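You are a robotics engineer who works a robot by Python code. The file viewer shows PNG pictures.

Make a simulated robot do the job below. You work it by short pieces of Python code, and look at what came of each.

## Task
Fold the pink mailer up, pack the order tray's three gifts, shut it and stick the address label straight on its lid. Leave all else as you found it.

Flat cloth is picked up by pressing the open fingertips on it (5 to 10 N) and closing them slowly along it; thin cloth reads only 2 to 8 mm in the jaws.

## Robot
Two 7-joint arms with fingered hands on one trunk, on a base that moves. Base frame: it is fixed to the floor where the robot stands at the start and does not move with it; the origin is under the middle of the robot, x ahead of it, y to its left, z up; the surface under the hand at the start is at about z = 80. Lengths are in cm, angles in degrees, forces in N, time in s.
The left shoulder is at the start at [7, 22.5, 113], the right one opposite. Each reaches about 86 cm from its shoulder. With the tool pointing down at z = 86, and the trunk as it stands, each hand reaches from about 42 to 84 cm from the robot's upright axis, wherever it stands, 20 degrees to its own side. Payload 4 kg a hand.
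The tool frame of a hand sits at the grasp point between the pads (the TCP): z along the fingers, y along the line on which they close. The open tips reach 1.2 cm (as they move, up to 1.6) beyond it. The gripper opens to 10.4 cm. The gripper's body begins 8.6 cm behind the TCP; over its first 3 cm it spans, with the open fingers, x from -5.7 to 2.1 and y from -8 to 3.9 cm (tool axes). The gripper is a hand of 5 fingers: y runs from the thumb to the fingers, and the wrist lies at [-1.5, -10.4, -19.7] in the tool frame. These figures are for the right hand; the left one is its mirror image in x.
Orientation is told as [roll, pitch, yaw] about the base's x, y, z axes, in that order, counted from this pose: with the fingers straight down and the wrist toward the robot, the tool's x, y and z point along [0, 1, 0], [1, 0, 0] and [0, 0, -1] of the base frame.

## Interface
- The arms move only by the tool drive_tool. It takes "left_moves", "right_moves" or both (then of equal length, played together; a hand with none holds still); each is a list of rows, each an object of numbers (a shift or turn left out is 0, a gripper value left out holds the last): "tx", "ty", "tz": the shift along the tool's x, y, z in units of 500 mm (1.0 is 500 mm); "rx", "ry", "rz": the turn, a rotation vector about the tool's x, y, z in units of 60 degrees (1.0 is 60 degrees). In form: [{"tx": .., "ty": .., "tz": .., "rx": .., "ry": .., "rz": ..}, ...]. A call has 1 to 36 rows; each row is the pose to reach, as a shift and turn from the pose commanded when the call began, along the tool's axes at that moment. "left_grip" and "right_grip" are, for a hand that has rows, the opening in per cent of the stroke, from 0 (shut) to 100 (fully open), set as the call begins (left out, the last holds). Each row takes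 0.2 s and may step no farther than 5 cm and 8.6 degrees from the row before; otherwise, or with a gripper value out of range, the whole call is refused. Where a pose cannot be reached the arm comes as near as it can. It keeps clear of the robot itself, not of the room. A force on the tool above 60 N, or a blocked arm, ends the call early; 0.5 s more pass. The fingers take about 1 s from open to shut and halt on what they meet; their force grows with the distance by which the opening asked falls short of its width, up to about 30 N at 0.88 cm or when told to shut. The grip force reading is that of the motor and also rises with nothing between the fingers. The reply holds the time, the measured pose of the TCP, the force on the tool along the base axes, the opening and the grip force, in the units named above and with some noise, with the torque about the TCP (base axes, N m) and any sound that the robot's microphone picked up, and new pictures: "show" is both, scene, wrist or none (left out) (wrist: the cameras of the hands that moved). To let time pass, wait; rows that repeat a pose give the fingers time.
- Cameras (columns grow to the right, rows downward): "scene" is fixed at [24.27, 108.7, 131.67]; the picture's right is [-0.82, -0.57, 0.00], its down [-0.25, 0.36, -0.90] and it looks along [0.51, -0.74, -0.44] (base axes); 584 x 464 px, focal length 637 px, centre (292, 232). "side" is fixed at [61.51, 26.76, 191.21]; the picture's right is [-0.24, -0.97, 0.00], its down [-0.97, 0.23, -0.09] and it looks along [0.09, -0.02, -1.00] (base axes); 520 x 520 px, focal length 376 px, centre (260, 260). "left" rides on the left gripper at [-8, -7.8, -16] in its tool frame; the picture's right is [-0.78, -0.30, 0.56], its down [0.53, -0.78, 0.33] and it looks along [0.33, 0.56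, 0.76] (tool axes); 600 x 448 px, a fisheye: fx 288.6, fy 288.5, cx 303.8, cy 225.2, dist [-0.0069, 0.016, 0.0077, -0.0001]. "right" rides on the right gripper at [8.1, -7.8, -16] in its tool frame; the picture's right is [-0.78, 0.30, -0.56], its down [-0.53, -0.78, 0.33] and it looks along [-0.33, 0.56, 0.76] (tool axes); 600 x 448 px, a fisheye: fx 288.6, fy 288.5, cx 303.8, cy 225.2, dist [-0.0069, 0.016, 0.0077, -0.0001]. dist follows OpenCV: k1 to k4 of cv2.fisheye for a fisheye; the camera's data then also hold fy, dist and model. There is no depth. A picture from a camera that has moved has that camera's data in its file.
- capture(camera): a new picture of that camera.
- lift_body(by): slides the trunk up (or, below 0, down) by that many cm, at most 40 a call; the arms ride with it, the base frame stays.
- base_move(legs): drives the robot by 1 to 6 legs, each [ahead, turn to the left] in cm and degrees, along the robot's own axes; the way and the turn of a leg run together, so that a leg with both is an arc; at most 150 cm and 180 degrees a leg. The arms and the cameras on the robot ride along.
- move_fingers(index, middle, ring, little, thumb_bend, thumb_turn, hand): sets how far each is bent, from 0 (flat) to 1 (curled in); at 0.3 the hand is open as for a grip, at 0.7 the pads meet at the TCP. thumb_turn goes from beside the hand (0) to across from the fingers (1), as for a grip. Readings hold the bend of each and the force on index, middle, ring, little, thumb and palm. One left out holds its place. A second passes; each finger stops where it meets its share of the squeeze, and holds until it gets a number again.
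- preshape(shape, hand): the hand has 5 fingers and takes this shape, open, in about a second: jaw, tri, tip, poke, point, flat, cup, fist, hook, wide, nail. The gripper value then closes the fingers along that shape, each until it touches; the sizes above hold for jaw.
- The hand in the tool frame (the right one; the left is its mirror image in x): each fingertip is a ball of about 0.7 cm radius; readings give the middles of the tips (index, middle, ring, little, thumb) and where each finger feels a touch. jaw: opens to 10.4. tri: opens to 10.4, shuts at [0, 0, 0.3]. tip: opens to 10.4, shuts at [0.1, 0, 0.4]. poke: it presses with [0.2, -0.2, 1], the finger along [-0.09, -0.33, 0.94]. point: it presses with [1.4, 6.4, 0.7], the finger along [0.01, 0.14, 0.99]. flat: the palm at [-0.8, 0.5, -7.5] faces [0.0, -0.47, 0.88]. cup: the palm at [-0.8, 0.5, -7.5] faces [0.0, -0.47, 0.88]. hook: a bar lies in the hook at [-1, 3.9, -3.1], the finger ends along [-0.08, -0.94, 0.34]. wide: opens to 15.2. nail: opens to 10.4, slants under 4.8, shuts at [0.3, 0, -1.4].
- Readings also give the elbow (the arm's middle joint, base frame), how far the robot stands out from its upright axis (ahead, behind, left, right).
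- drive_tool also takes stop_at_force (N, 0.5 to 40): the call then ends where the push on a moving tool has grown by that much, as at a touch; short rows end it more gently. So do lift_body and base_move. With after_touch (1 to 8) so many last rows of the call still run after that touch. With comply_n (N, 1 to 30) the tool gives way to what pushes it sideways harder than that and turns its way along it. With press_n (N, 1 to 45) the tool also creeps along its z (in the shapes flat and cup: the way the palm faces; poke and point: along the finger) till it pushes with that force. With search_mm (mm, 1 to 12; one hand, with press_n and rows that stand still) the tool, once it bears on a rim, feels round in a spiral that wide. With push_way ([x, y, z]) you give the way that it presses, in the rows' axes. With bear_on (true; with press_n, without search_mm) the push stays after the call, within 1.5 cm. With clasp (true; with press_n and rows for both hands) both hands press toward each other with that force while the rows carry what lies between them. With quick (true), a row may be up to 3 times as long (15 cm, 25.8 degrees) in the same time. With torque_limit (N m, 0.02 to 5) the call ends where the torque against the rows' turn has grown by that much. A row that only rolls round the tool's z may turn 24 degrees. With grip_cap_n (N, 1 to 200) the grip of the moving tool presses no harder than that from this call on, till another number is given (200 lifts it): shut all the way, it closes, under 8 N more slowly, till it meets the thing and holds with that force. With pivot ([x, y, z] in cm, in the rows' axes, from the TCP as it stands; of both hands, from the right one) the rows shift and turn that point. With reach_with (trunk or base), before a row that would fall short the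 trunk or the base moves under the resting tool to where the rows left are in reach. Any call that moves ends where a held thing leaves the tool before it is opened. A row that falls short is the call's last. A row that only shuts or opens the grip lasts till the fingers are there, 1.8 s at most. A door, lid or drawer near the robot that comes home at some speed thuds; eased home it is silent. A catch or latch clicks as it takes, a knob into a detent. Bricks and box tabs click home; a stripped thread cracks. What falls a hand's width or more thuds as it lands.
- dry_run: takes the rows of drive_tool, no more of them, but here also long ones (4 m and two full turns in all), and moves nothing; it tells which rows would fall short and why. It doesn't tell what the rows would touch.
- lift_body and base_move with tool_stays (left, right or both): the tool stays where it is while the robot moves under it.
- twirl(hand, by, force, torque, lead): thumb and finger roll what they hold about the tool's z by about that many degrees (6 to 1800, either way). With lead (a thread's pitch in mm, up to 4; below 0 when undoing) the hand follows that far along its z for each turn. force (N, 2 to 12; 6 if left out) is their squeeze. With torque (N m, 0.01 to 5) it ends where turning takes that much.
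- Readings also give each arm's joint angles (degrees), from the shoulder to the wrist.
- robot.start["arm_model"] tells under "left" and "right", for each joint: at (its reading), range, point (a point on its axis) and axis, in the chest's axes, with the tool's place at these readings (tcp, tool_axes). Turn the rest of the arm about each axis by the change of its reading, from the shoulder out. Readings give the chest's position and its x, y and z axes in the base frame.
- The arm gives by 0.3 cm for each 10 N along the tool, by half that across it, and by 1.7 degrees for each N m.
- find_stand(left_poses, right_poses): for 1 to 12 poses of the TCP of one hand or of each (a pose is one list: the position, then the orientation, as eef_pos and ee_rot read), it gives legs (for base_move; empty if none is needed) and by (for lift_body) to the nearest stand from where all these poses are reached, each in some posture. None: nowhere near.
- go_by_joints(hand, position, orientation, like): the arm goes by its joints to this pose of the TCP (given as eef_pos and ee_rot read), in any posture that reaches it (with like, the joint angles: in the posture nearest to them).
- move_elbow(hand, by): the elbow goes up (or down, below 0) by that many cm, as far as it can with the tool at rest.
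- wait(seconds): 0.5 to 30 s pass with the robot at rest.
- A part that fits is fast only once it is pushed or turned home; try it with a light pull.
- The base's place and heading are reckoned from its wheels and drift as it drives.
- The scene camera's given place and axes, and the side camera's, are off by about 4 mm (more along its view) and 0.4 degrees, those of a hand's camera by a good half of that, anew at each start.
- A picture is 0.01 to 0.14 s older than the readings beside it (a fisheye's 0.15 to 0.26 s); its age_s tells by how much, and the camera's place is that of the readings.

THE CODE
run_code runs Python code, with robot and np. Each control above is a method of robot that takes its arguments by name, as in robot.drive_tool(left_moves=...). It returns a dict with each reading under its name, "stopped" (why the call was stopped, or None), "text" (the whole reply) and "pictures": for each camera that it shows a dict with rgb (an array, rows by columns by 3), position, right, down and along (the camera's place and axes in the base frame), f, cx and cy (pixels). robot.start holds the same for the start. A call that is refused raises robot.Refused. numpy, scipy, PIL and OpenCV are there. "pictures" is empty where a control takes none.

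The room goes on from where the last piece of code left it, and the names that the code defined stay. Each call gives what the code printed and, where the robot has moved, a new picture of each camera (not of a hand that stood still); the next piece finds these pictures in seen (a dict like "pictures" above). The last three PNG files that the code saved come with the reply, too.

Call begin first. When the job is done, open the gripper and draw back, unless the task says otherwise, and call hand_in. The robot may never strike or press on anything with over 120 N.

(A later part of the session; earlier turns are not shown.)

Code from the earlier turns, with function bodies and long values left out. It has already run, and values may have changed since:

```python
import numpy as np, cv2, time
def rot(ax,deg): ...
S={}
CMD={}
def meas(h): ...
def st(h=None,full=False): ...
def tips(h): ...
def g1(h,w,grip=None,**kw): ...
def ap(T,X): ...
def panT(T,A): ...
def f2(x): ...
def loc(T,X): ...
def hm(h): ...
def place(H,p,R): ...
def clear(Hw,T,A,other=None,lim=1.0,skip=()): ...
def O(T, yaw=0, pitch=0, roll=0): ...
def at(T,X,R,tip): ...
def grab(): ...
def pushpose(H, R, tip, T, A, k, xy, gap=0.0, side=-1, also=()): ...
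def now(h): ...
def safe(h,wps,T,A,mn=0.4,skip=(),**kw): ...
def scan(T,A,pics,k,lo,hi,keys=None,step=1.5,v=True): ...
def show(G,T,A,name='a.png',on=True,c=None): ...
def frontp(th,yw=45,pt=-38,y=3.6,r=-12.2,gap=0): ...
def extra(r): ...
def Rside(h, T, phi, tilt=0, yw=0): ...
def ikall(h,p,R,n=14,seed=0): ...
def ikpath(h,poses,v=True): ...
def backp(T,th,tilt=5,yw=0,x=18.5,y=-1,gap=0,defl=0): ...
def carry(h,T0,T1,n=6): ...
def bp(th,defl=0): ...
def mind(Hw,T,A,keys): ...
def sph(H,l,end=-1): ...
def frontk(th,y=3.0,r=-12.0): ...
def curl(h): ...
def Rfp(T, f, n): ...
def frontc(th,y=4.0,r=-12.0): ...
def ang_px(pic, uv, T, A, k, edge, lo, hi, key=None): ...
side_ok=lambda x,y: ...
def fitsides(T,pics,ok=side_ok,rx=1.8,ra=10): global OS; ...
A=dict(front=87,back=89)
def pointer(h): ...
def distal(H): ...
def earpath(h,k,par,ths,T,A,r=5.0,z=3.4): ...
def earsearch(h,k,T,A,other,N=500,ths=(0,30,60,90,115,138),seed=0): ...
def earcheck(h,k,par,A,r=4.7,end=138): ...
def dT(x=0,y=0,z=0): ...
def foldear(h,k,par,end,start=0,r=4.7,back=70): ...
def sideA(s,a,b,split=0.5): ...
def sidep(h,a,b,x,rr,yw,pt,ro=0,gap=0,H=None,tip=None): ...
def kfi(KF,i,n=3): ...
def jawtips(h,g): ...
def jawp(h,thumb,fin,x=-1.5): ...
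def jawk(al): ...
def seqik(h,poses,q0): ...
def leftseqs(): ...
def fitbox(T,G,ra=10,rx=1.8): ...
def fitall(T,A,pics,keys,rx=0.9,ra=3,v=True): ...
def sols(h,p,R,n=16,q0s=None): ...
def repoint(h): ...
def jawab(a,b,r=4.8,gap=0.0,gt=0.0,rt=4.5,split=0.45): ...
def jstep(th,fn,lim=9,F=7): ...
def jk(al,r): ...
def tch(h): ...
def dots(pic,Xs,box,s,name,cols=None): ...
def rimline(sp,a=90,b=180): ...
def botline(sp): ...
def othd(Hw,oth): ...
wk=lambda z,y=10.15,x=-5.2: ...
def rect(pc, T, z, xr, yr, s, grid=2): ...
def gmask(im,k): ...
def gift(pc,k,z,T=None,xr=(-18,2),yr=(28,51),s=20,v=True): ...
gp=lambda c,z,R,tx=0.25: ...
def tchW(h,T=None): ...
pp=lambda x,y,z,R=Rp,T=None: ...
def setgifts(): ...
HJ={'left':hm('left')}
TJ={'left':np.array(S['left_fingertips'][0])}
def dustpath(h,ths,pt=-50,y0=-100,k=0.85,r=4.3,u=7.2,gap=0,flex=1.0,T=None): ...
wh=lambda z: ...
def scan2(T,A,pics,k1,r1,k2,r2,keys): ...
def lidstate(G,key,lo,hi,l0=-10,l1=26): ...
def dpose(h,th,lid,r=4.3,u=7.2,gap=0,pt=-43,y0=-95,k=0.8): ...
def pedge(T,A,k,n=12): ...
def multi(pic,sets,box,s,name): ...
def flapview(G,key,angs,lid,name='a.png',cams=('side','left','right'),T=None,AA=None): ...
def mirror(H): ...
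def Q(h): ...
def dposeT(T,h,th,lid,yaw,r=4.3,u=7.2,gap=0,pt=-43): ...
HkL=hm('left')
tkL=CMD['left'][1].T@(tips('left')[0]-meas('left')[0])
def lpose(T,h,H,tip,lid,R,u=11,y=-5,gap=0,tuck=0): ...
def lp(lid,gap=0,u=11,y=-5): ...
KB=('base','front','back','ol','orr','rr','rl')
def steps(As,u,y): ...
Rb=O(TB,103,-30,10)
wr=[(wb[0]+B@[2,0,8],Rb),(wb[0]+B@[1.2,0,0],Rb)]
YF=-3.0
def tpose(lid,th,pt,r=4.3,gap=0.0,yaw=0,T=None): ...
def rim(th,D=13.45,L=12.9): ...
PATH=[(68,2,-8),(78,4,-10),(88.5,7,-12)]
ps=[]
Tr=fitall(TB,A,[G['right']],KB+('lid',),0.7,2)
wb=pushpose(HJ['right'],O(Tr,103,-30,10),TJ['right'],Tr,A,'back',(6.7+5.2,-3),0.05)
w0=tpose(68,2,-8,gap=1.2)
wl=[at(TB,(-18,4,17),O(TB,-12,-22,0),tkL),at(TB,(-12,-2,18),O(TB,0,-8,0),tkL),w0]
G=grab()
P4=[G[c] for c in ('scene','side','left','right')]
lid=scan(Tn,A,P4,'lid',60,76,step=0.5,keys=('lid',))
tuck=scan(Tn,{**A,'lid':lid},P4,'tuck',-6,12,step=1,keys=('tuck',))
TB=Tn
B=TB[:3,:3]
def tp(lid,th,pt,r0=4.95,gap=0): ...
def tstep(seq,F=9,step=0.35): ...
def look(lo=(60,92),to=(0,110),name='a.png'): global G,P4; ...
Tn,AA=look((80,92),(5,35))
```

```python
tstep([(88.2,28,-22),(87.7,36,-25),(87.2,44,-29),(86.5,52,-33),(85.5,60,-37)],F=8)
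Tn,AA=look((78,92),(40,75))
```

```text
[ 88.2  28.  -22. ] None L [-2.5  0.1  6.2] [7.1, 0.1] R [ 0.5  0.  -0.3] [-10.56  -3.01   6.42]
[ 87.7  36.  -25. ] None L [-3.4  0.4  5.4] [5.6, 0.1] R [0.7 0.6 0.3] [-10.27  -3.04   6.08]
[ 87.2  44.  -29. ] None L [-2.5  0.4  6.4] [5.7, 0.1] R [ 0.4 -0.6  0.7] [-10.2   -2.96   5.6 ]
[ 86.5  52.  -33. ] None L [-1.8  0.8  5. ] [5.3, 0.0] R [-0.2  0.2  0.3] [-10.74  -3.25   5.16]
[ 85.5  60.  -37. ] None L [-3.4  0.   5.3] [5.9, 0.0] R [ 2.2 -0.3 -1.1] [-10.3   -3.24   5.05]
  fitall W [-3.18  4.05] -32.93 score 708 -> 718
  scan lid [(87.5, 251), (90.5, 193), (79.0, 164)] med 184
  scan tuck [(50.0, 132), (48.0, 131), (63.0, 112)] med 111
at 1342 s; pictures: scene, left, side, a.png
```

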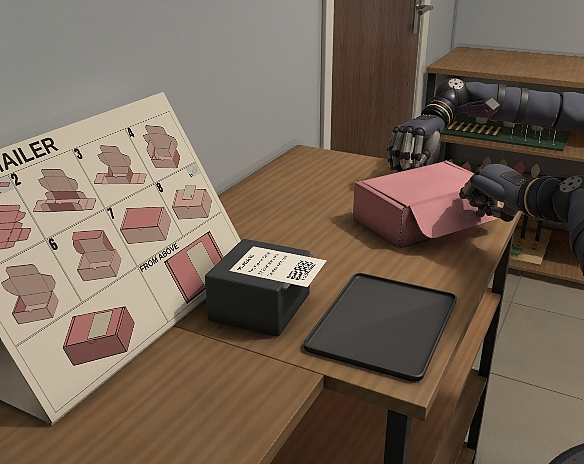

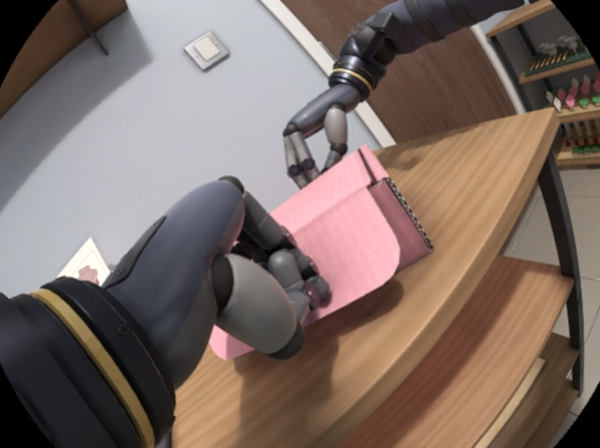

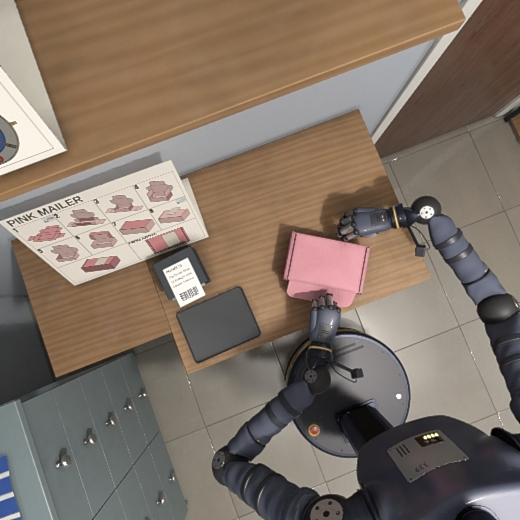

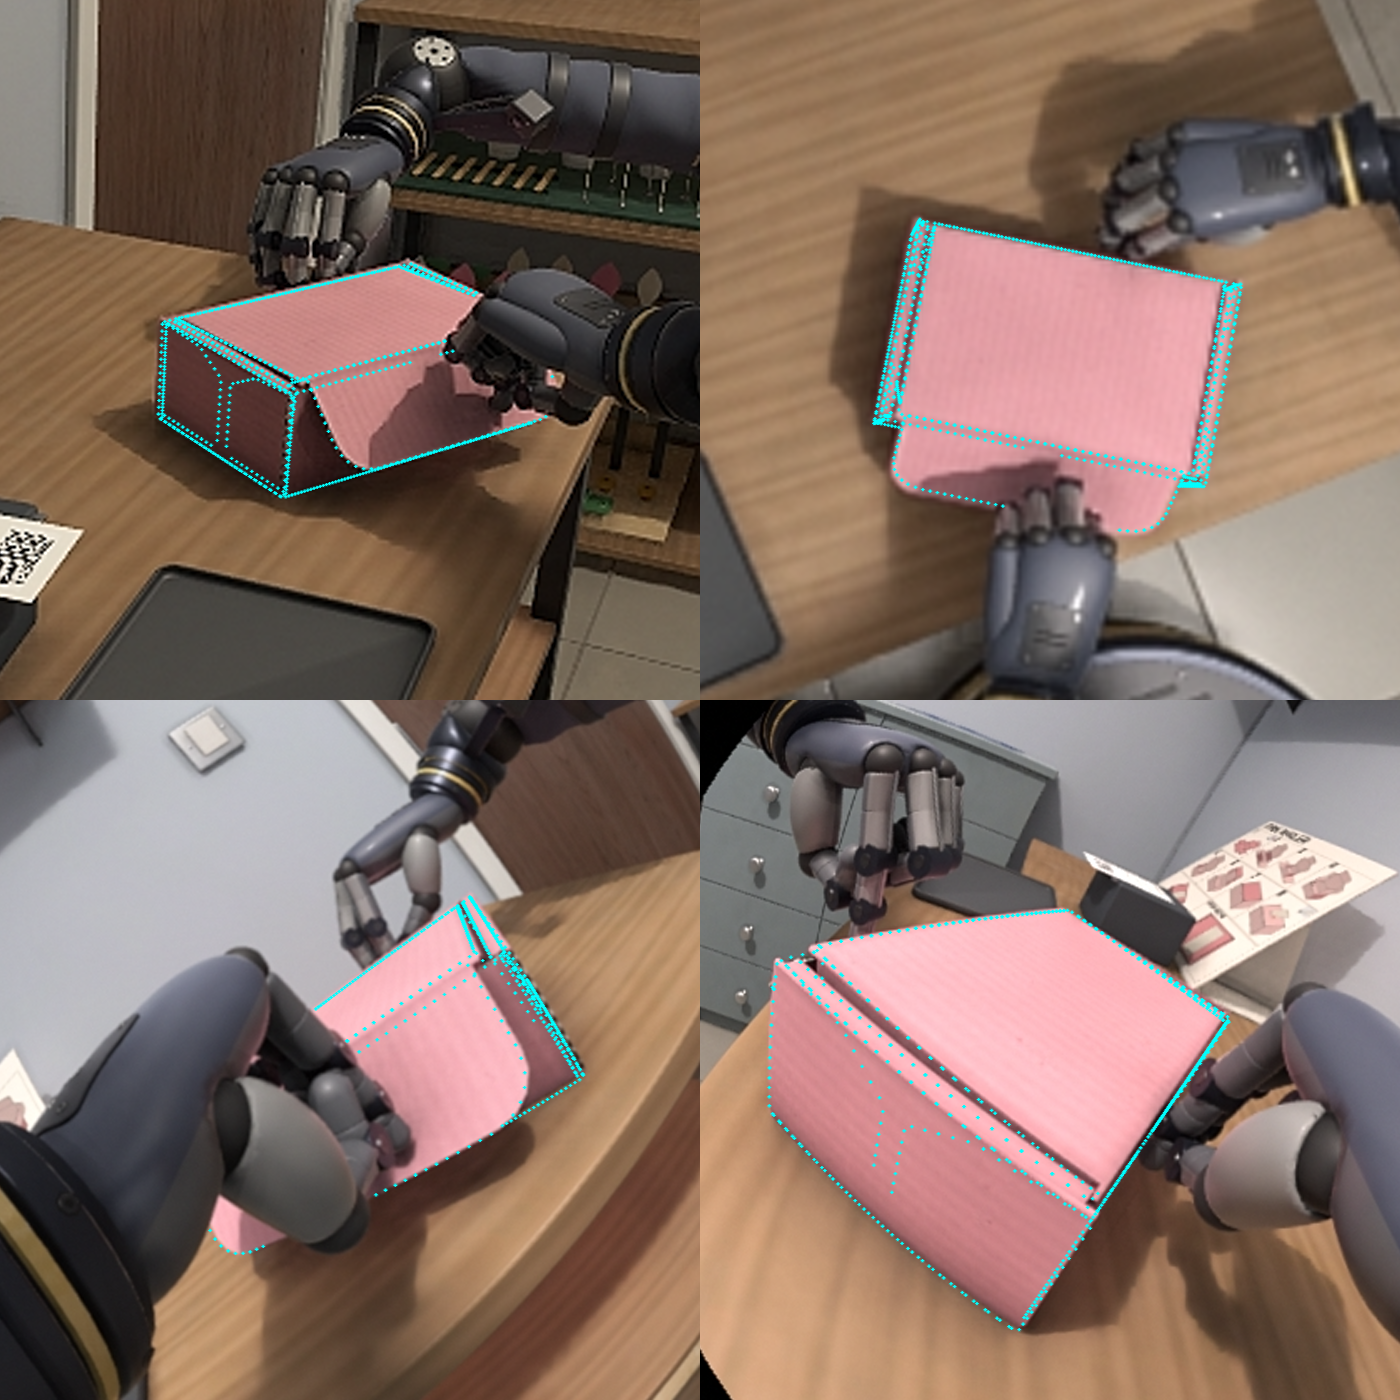

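```python
print(S['left_bend'],S['left_fingertips'])
Hc=hm('left'); tc=meas('left')[1].T@(tips('left')[0]-meas('left')[0]); print(tc.round(2),tkL.round(2))
TB=Tn; B=TB[:3,:3]
print(clear(now('left'),TB,{**A,'lid':87.5,'tuck':50},lim=2))
print('tip on tuck',loc(panT(TB,{**A,'lid':87.5,'tuck':50})['tuck'],tips('left')[:1]).round(2))
def tq(lid,th,pt,r,H=None,tip=None,gap=0,yaw=0):
    return pushpose(H or hm('left'),O(TB,yaw,pt,0),tc if tip is None else tip,TB,{**A,'lid':lid,'tuck':th},'tuck',(26.7+r,YF),gap)
ps=[]
for lid,th,pt in [(87,52,-45),(85.5,60,-53),(83,70,-60),(78,80,-64),(70,90,-64),(58,104,-64)]:
    w=tq(lid,th,pt,4.6); ps.append(w)
    print(lid,th,pt,loc(TB,w[0]+w[1]@tc).round(2),clear(place(Hc,*w),TB,{**A,'lid':lid,'tuck':th},other=now('right'),lim=2)[:5])
print(seqik('left',ps,Q('left')))
```

```text
[0.74, 0.93, 0.95, 0.96, 1.0, 1.0] [[-0.36, -0.86, -0.18], [0.94, -0.41, -4.72], [2.45, -0.75, -5.62], [3.69, -0.9, -6.02], [-0.63, -0.23, -4.18]]
[-0.36 -0.86 -0.18] [-0.19  0.05  0.26]
[(0.44, 'tuck', 'ix3')]
tip on tuck [[31.46 -3.3  -1.14]]
87 52 -45 [-9.79 -3.    4.89] [(-0.0, 'tuck', 'ix3')]
85.5 60 -53 [-9.4  -3.    4.84] [(0.0, 'tuck', 'ix3'), (1.93, 'front', 'ix3')]
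83 70 -60 [-8.88 -3.    5.  ] [(0.0, 'tuck', 'ix3'), (1.41, 'front', 'ix3')]
78 80 -64 [-8.36 -3.    5.88] [(0.0, 'tuck', 'ix3'), (0.88, 'front', 'ix3')]
70 90 -64 [-7.72 -3.    7.53] [(-0.0, 'tuck', 'ix3'), (0.31, 'front', 'ix3')]
58 104 -64 [-6.4  -3.    9.88] [(-0.0, 'tuck', 'ix3'), (1.94, 'front', 'ix3')]
(np.float64(0.0), np.float64(0.0), array([64, 52, 94, 21, 67, 84, 53]), array([[-45.,  46.,  10.],
       [-51.,  43.,   7.],
       [-49.,  44.,   8.],
       [-48.,  44.,   8.],
       [-48.,  44.,   8.],
       [-46.,  44.,   8.]]), array([[ 10.,  37., -53., 123., -33., -31.,  63.],
       [ -2.,  29., -41., 119., -48., -17.,  67.],
       [  1.,  31., -47., 114., -87., -20., 108.],
       [  4.,  33., -50., 113., -97., -24., 119.],
       [  4.,  32., -49., 115., -90., -22., 112.],
       [  8.,  32., -50., 117., -77., -23., 100.]]))
at 1342 s; pictures: none, as the robot has not moved
```

```python
def tipnow(h='left'): return loc(TB,tips(h))[0]
def tipgo(X,pt,F=8,step=0.3,yaw=0):
    # move so that the measured fingertip goes to X (box frame)
    p,R=meas('left'); t=R.T@(tips('left')[0]-p); Rn=O(TB,yaw,pt,0)
    r=g1('left',(ap(TB,X)-Rn@t+(CMD['left'][0]-p)*0,Rn),step=step,ang=1.5,hold=2,stop_at_force=F,quiet=True)
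    print(np.round(X,2),pt,r['stopped'],'L',(B.T@np.array(r.get('left_mean force',r['left_force']))).round(1),r['left_finger forces'][:2],r['left_bend'][0],'R',(B.T@np.array(r['right_force'])).round(1),'tip',tipnow().round(2))
    return r
def tipfor(lid,th,r,off=1.05):
    return loc(TB,ap(panT(TB,{**A,'lid':lid,'tuck':th})['tuck'],[26.7+r,YF-0.2,-off]))
print(tipnow(),tipfor(87.5,50,4.76,1.14))
for lid,th,pt in [(87.3,52,-43),(86.7,56,-49),(85.8,62,-54)]:
    r=tipgo(tipfor(lid,th,4.76,1.1),pt)
    if r['stopped']: break
Tn,AA=look((78,92),(45,80)); st()
```

```text
[-10.3   -3.3    5.05] [-10.3   -3.2    5.05]
[-10.18  -3.2    4.94] -43 None L [-4.3  0.1  2.1] [3.9, 0.0] 0.74 R [ 3.3 -0.6 -0.3] tip [-10.32  -3.22   4.74]
[-10.    -3.2    4.84] -49 None L [-4.  -0.1  1.4] [3.8, 0.0] 0.74 R [ 3.1  0.  -0.5] tip [-9.91 -3.24  5.  ]
[-9.7  -3.2   4.72] -54 None L [-3.9  0.1  3.1] [4.2, 0.0] 0.74 R [3.9 0.2 0. ] tip [-9.77 -3.11  4.7 ]
  fitall W [-3.14  4.23] -32.48 score 615 -> 706
  scan lid [(87.5, 244), (90.5, 182), (81.0, 157)] med 169
  scan tuck [(52.0, 126), (49.0, 125), (71.0, 95)] med 104
L p [55.82  8.55 85.22] rpy [ -0.1 -53.8 -24.9] F [-2.3  1.2  3.1] w 0.0 ff [4.2, 0.0, 0.0, 0.1, 0.1, 0.1] j [ -4  30 -41 119 -56 -16  74]
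R p [71.43  0.43 85.31] rpy [ 10.2 -29.7  78.1] F [ 3.6 -1.5  0. ] w 0.0 ff [0.1, 0.0, 0.0, 0.0, 0.1, 0.0] j [ 42  24 -32  67 101 -67 -63]
at 1347 s; pictures: scene, left, side, a.png
```

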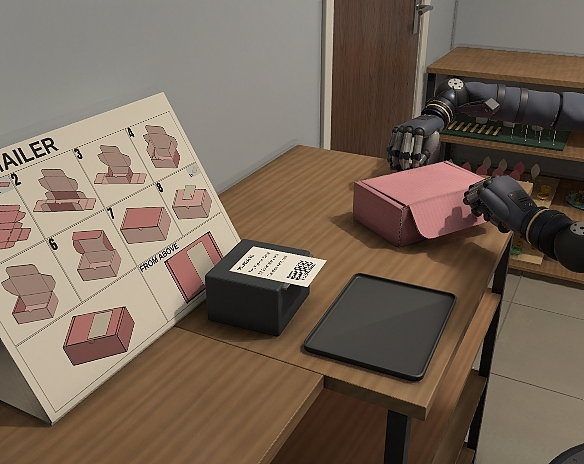

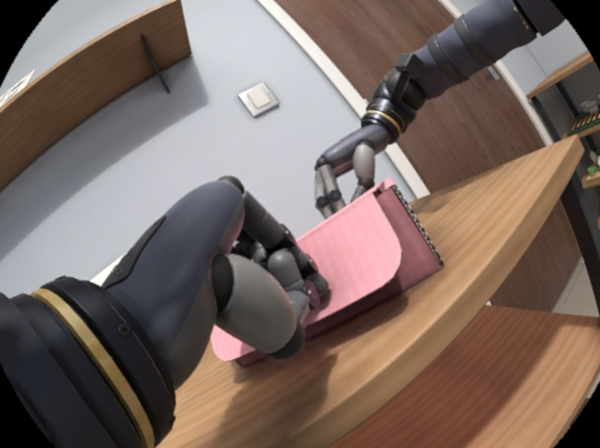

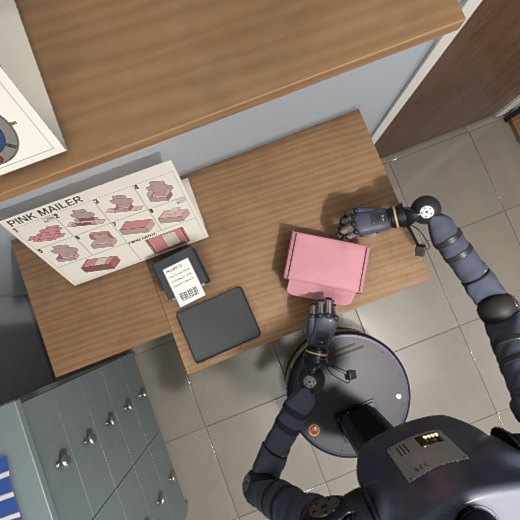

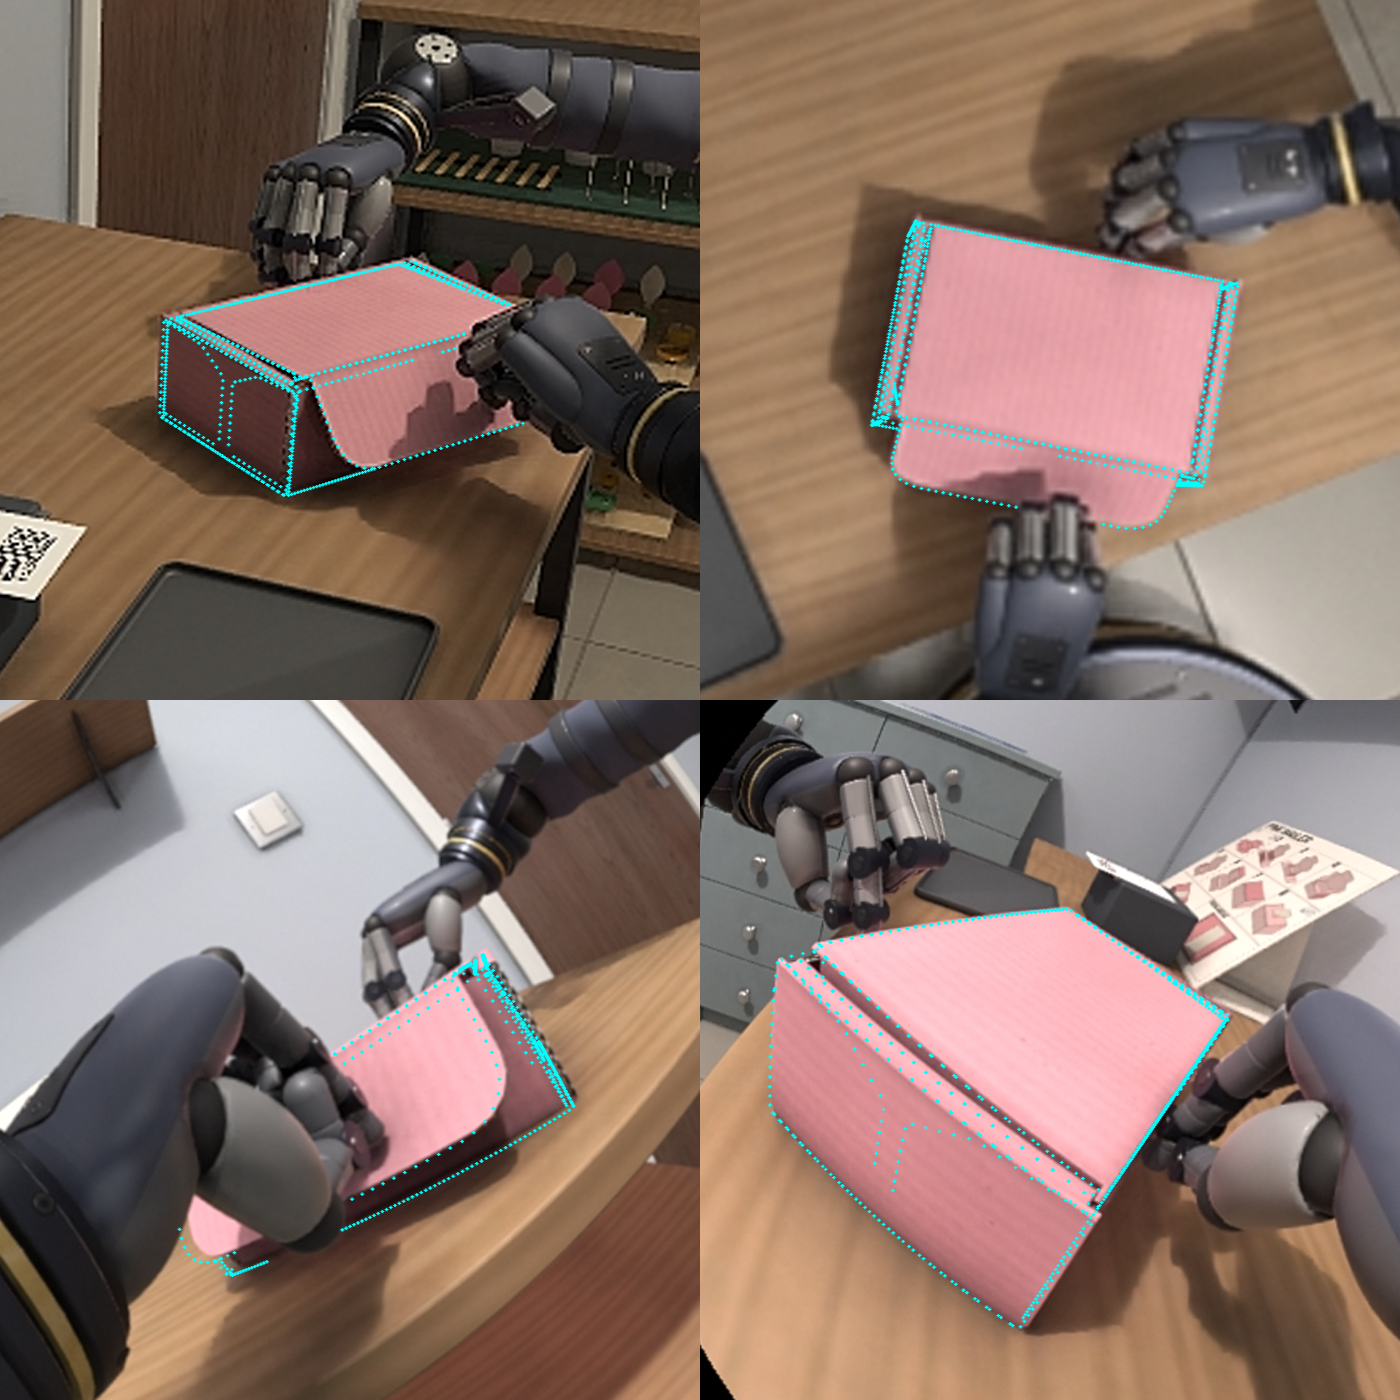

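```python
def ontuck(T,AA): return loc(panT(T,AA)['tuck'],tips('left')[:1])[0].round(2)-[26.7,0,0]
print(ontuck(TB,{**A,'lid':87.5,'tuck':52}))
for lid,th,pt in [(86.5,59,-55),(85,66,-56),(83,73,-56)]:
    r=tipgo(tipfor(lid,th,4.65,0.62),pt)
    if r['stopped']: break
Tn,AA=look((76,92),(55,85)); print(ontuck(TB,AA))
```

```text
[ 4.64 -3.11 -0.68]
[-9.38 -3.2   4.52] -55 None L [-5.5  0.9  4.2] [6.5, 0.1] 0.74 R [4.  0.4 0.5] tip [-9.59 -3.08  4.64]
[-9.01 -3.2   4.57] -56 None L [-6.3  1.2  3.8] [7.6, 0.1] 0.75 R [ 5.2  0.  -0.1] tip [-9.43 -3.21  4.65]
[-8.63 -3.2   4.78] -56 None L [-7.9  0.6  2.3] [7.6, 0.1] 0.76 R [ 6.9  0.4 -0.2] tip [-9.24 -3.44  4.71]
  fitall W [-2.95  3.97] -32.02 score 643 -> 683
  scan lid [(86.5, 233), (90.5, 170), (80.0, 145)] med 157
  scan tuck [(62.0, 142), (79.0, 110), (85.0, 108)] med 119
[ 4.37 -3.44 -0.84]
at 1351 s; pictures: scene, left, side, a.png
```

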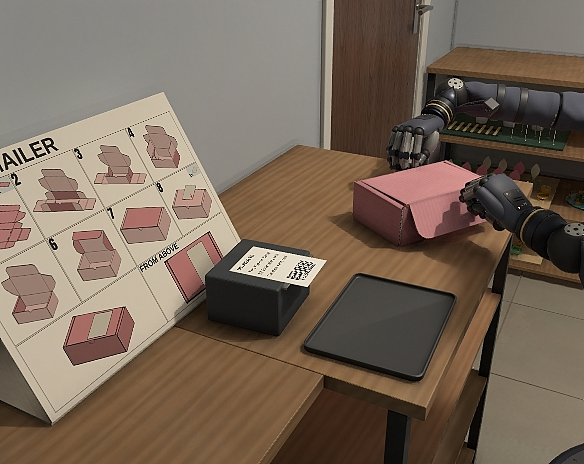

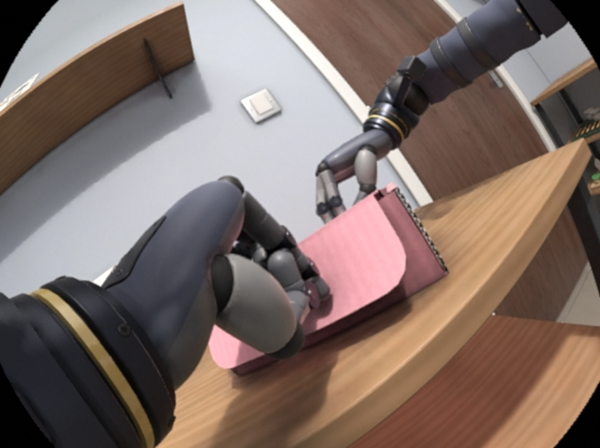

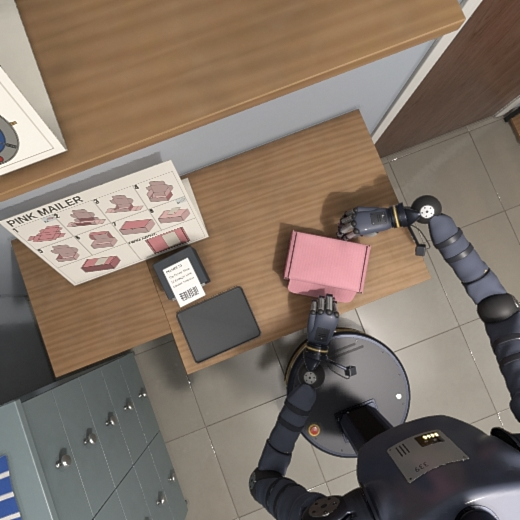

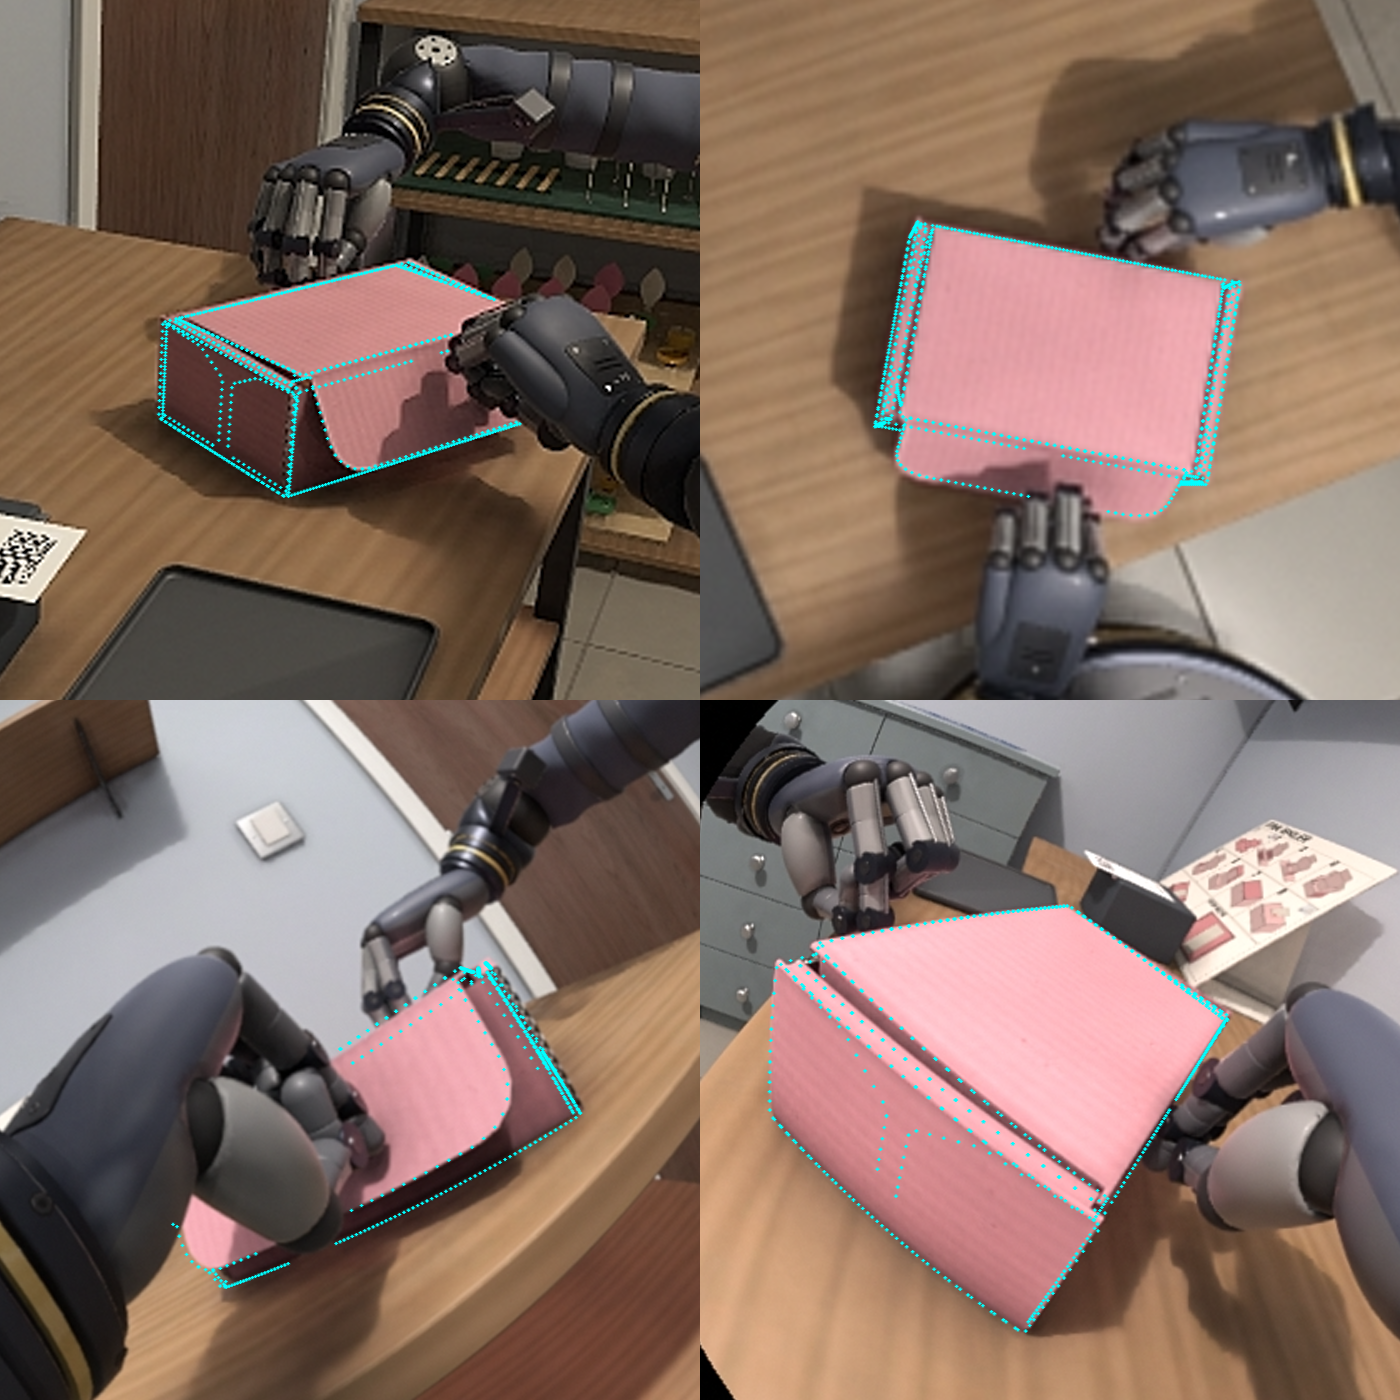

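```python
def nudge(d,dpt=0,F=6):
    p,R=CMD['left']; t=R.T@(tips('left')[0]-meas('left')[0]); Rn=rot(B[:,1],dpt)@R if dpt else R
    r=g1('left',(p+R@t+B@np.array([d[0],0,d[1]])-Rn@t,Rn),step=0.2,ang=1.5,hold=2,stop_at_force=F,quiet=True)
    print(np.round(d,2),r['stopped'],'L',(B.T@np.array(r.get('left_mean force',r['left_force']))).round(1),r['left_finger forces'][:2],r['left_bend'][0],'R',(B.T@np.array(r['right_force'])).round(1),'tip',tipnow().round(2))
    return r
print('cmd-meas',(B.T@(CMD['left'][0]-meas('left')[0])).round(2))
for i in range(3):
    r=nudge((0.15,0.32))
Tn,AA=look((76,92),(55,85)); print(ontuck(TB,AA))
```

```text
cmd-meas [ 0.25  0.08 -0.08]
[0.15 0.32] None L [-8.  -0.6  1.2] [7.4, 0.0] 0.76 R [ 7.2 -0.  -0.8] tip [-8.99 -3.37  4.97]
[0.15 0.32] None L [-8.1  0.1  1.4] [7.6, 0.0] 0.76 R [ 7.  -0.6 -1.5] tip [-8.81 -3.36  5.23]
[0.15 0.32] None L [-7.1  0.1  1.5] [6.8, 0.1] 0.75 R [ 7.2  0.2 -1.3] tip [-8.43 -3.2   5.59]
  fitall W [-2.85  3.9 ] -32.02 score 605 -> 676
  scan lid [(86.5, 235), (91.0, 182), (80.5, 140)] med 158
  scan tuck [(59.0, 146), (84.0, 116)] med 116
[ 3.23 -3.2  -0.44]
at 1354 s; pictures: scene, left, side, a.png
```

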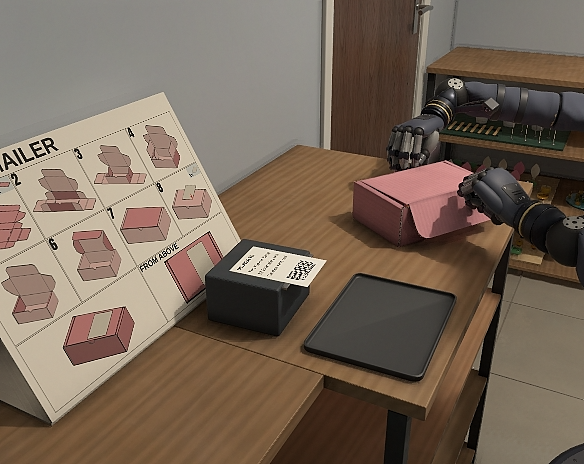

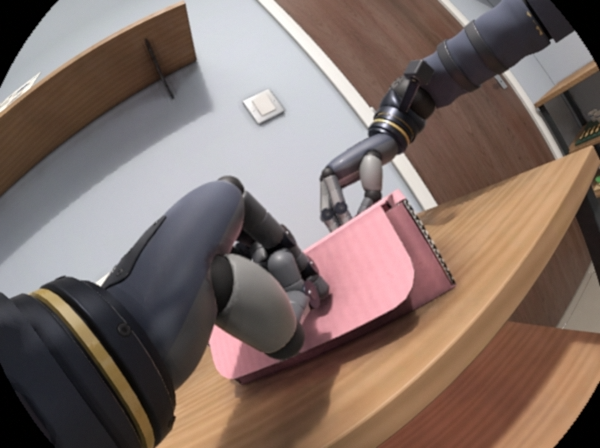

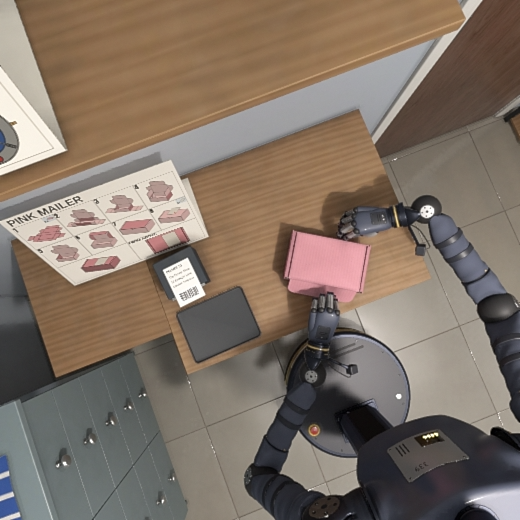

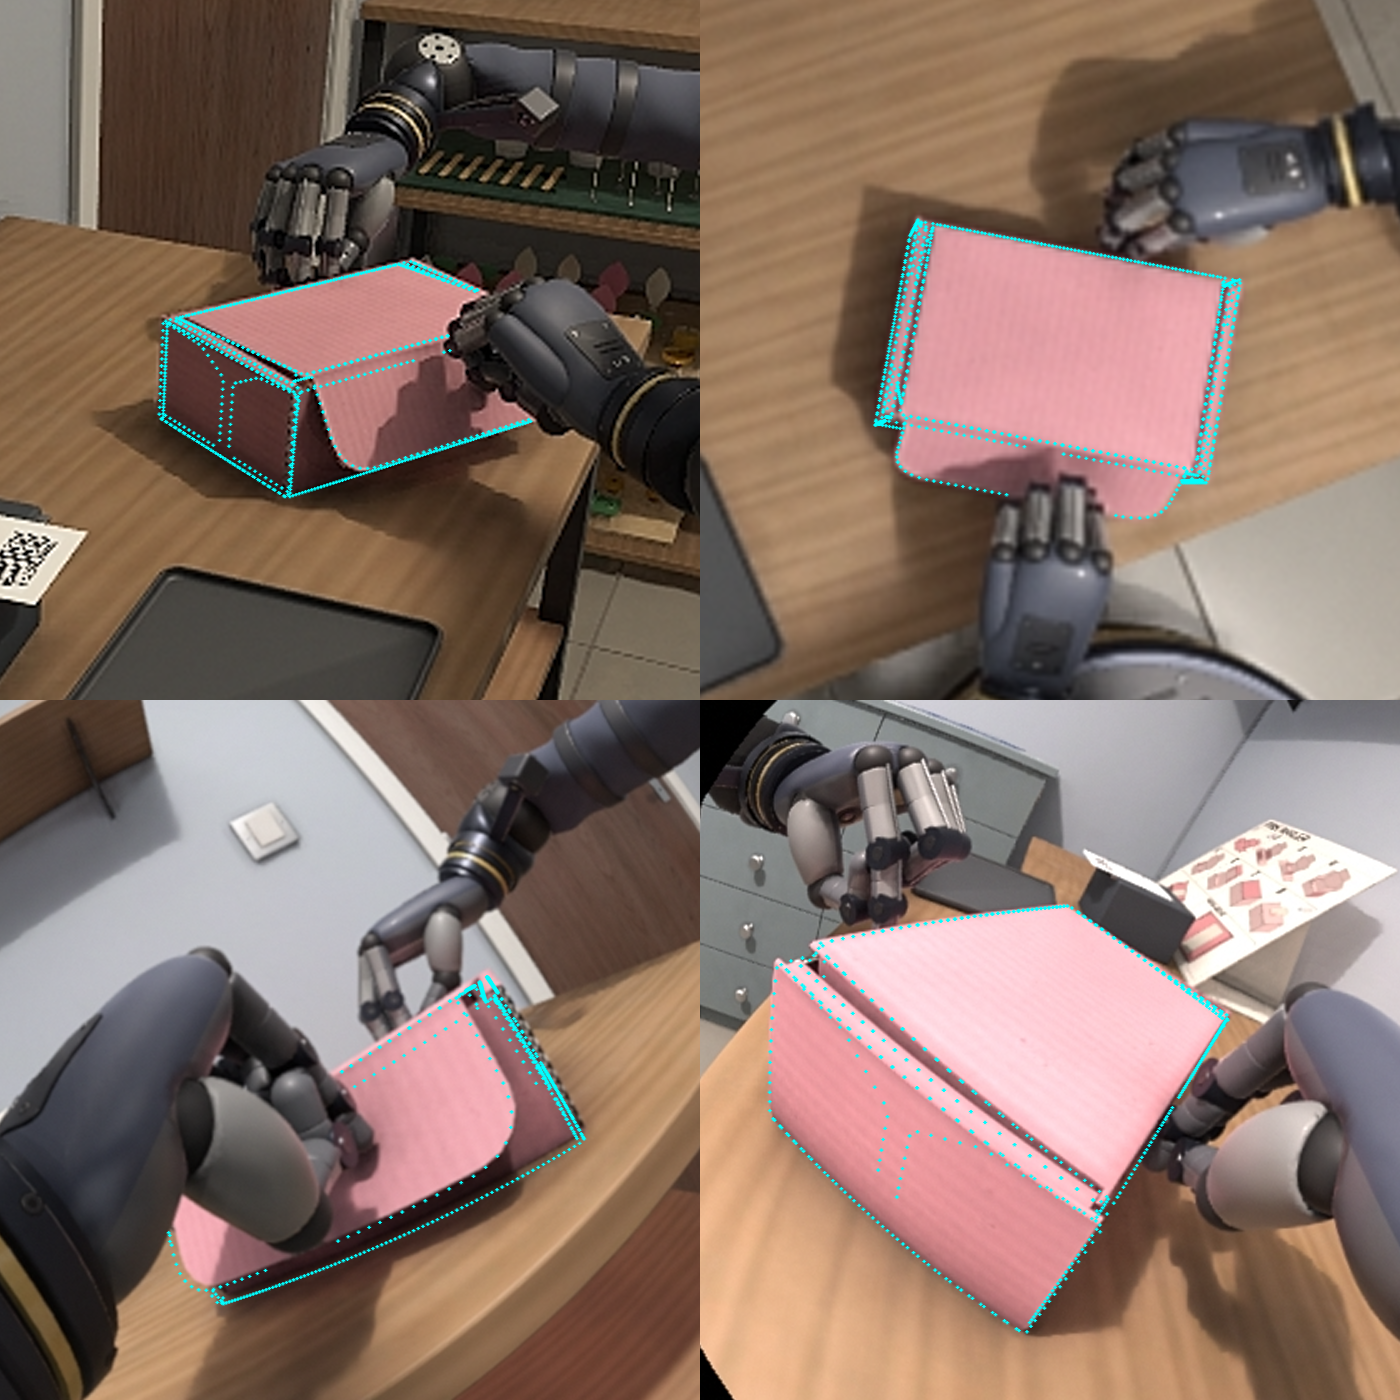

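```python
for X,pt in [((-9.2,-3.2,5.8),-54),((-9.9,-3.2,6.6),-50),((-10.0,-3.2,8.6),-43),((-9.7,-3.2,10.8),-36),((-9.6,-3.2,13.6),-28)]:
    tipgo(X,pt,step=0.4)
TB=Tn; B=TB[:3,:3]
Tn,AA=look((60,85),(25,60))
H=hm('left'); print(S['left_bend'],S['left_fingertips'])
for s,l in zip(H[0],H[1]):
    if l.startswith('ix') or l in('mi1','mi2'): print(l,s.round(2))
```

```text
[-9.2 -3.2  5.8] -54 None L [-2.8  0.8  0.9] [2.9, 0.0] 0.73 R [ 3.9 -0.  -1.5] tip [-8.66 -3.09  6.2 ]
[-9.9 -3.2  6.6] -50 None L [-0.6  0.3  0.6] [0.6, 0.1] 0.71 R [ 1.4 -0.2 -0.6] tip [-9.4  -3.18  6.81]
[-10.   -3.2   8.6] -43 None L [ 0.3 -0.1 -0. ] [0.2, 0.0] 0.71 R [1.  0.6 0.6] tip [-10.    -3.13   8.97]
[-9.7 -3.2 10.8] -36 None L [-0.1 -0.  -0.2] [0.0, 0.0] 0.71 R [ 0.4 -0.1  0.2] tip [-9.65 -3.19 10.74]
[-9.6 -3.2 13.6] -28 None L [-0.3 -0.2 -0.2] [0.1, 0.0] 0.71 R [0.  0.7 0.1] tip [-9.57 -3.04 13.65]
  fitall W [-3.33  3.92] -32.7 score 560 -> 710
  scan lid [(75.0, 264), (69.5, 174), (64.0, 173)] med 171
  scan tuck [(38.0, 173), (42.0, 142), (60.0, 91)] med 118
[0.71, 0.93, 0.95, 0.96, 1.0, 1.0] [[-0.22, 0.07, 0.25], [0.94, -0.41, -4.72], [2.45, -0.75, -5.62], [3.69, -0.9, -6.02], [-0.63, -0.23, -4.18]]
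ix1 [-0.75  2.35 -8.2   0.95]
ix1 [-0.71  2.34 -7.56  0.94]
ix1 [-0.67  2.33 -6.92  0.92]
ix1 [-0.64  2.32 -6.28  0.91]
ix1 [-0.6   2.31 -5.64  0.89]
ix1 [-0.56  2.3  -5.    0.88]
ix1 [-0.52  2.3  -4.36  0.86]
ix1 [-0.49  2.29 -3.71  0.85]
ix2 [-0.49  2.29 -3.71  0.85]
ix2 [-0.45  2.06 -3.15  0.83]
ix2 [-0.41  1.83 -2.58  0.82]
ix2 [-0.38  1.61 -2.01  0.8 ]
ix2 [-0.34  1.38 -1.45  0.78]
ix3 [-0.34  1.38 -1.45  0.78]
ix3 [-0.31  1.05 -1.02  0.76]
ix3 [-0.28  0.72 -0.6   0.74]
ix3 [-0.25  0.4  -0.17  0.72]
ix3 [-0.22  0.07  0.25  0.7 ]
mi1 [ 1.1   2.85 -8.1   0.95]
mi1 [ 1.09  2.91 -7.49  0.94]
mi1 [ 1.07  2.96 -6.88  0.92]
mi1 [ 1.06  3.02 -6.26  0.91]
mi1 [ 1.05  3.07 -5.65  0.9 ]
mi1 [ 1.03  3.13 -5.04  0.89]
mi1 [ 1.02  3.19 -4.43  0.88]
mi1 [ 1.    3.24 -3.81  0.86]
mi1 [ 0.99  3.3  -3.2   0.85]
mi2 [ 0.99  3.3  -3.2   0.85]
mi2 [ 0.98  2.78 -3.14  0.84]
mi2 [ 0.96  2.26 -3.07  0.82]
mi2 [ 0.95  1.75 -3.    0.81]
mi2 [ 0.94  1.23 -2.94  0.79]
mi2 [ 0.92  0.71 -2.87  0.78]
at 1362 s; pictures: scene, left, side, a.png
```

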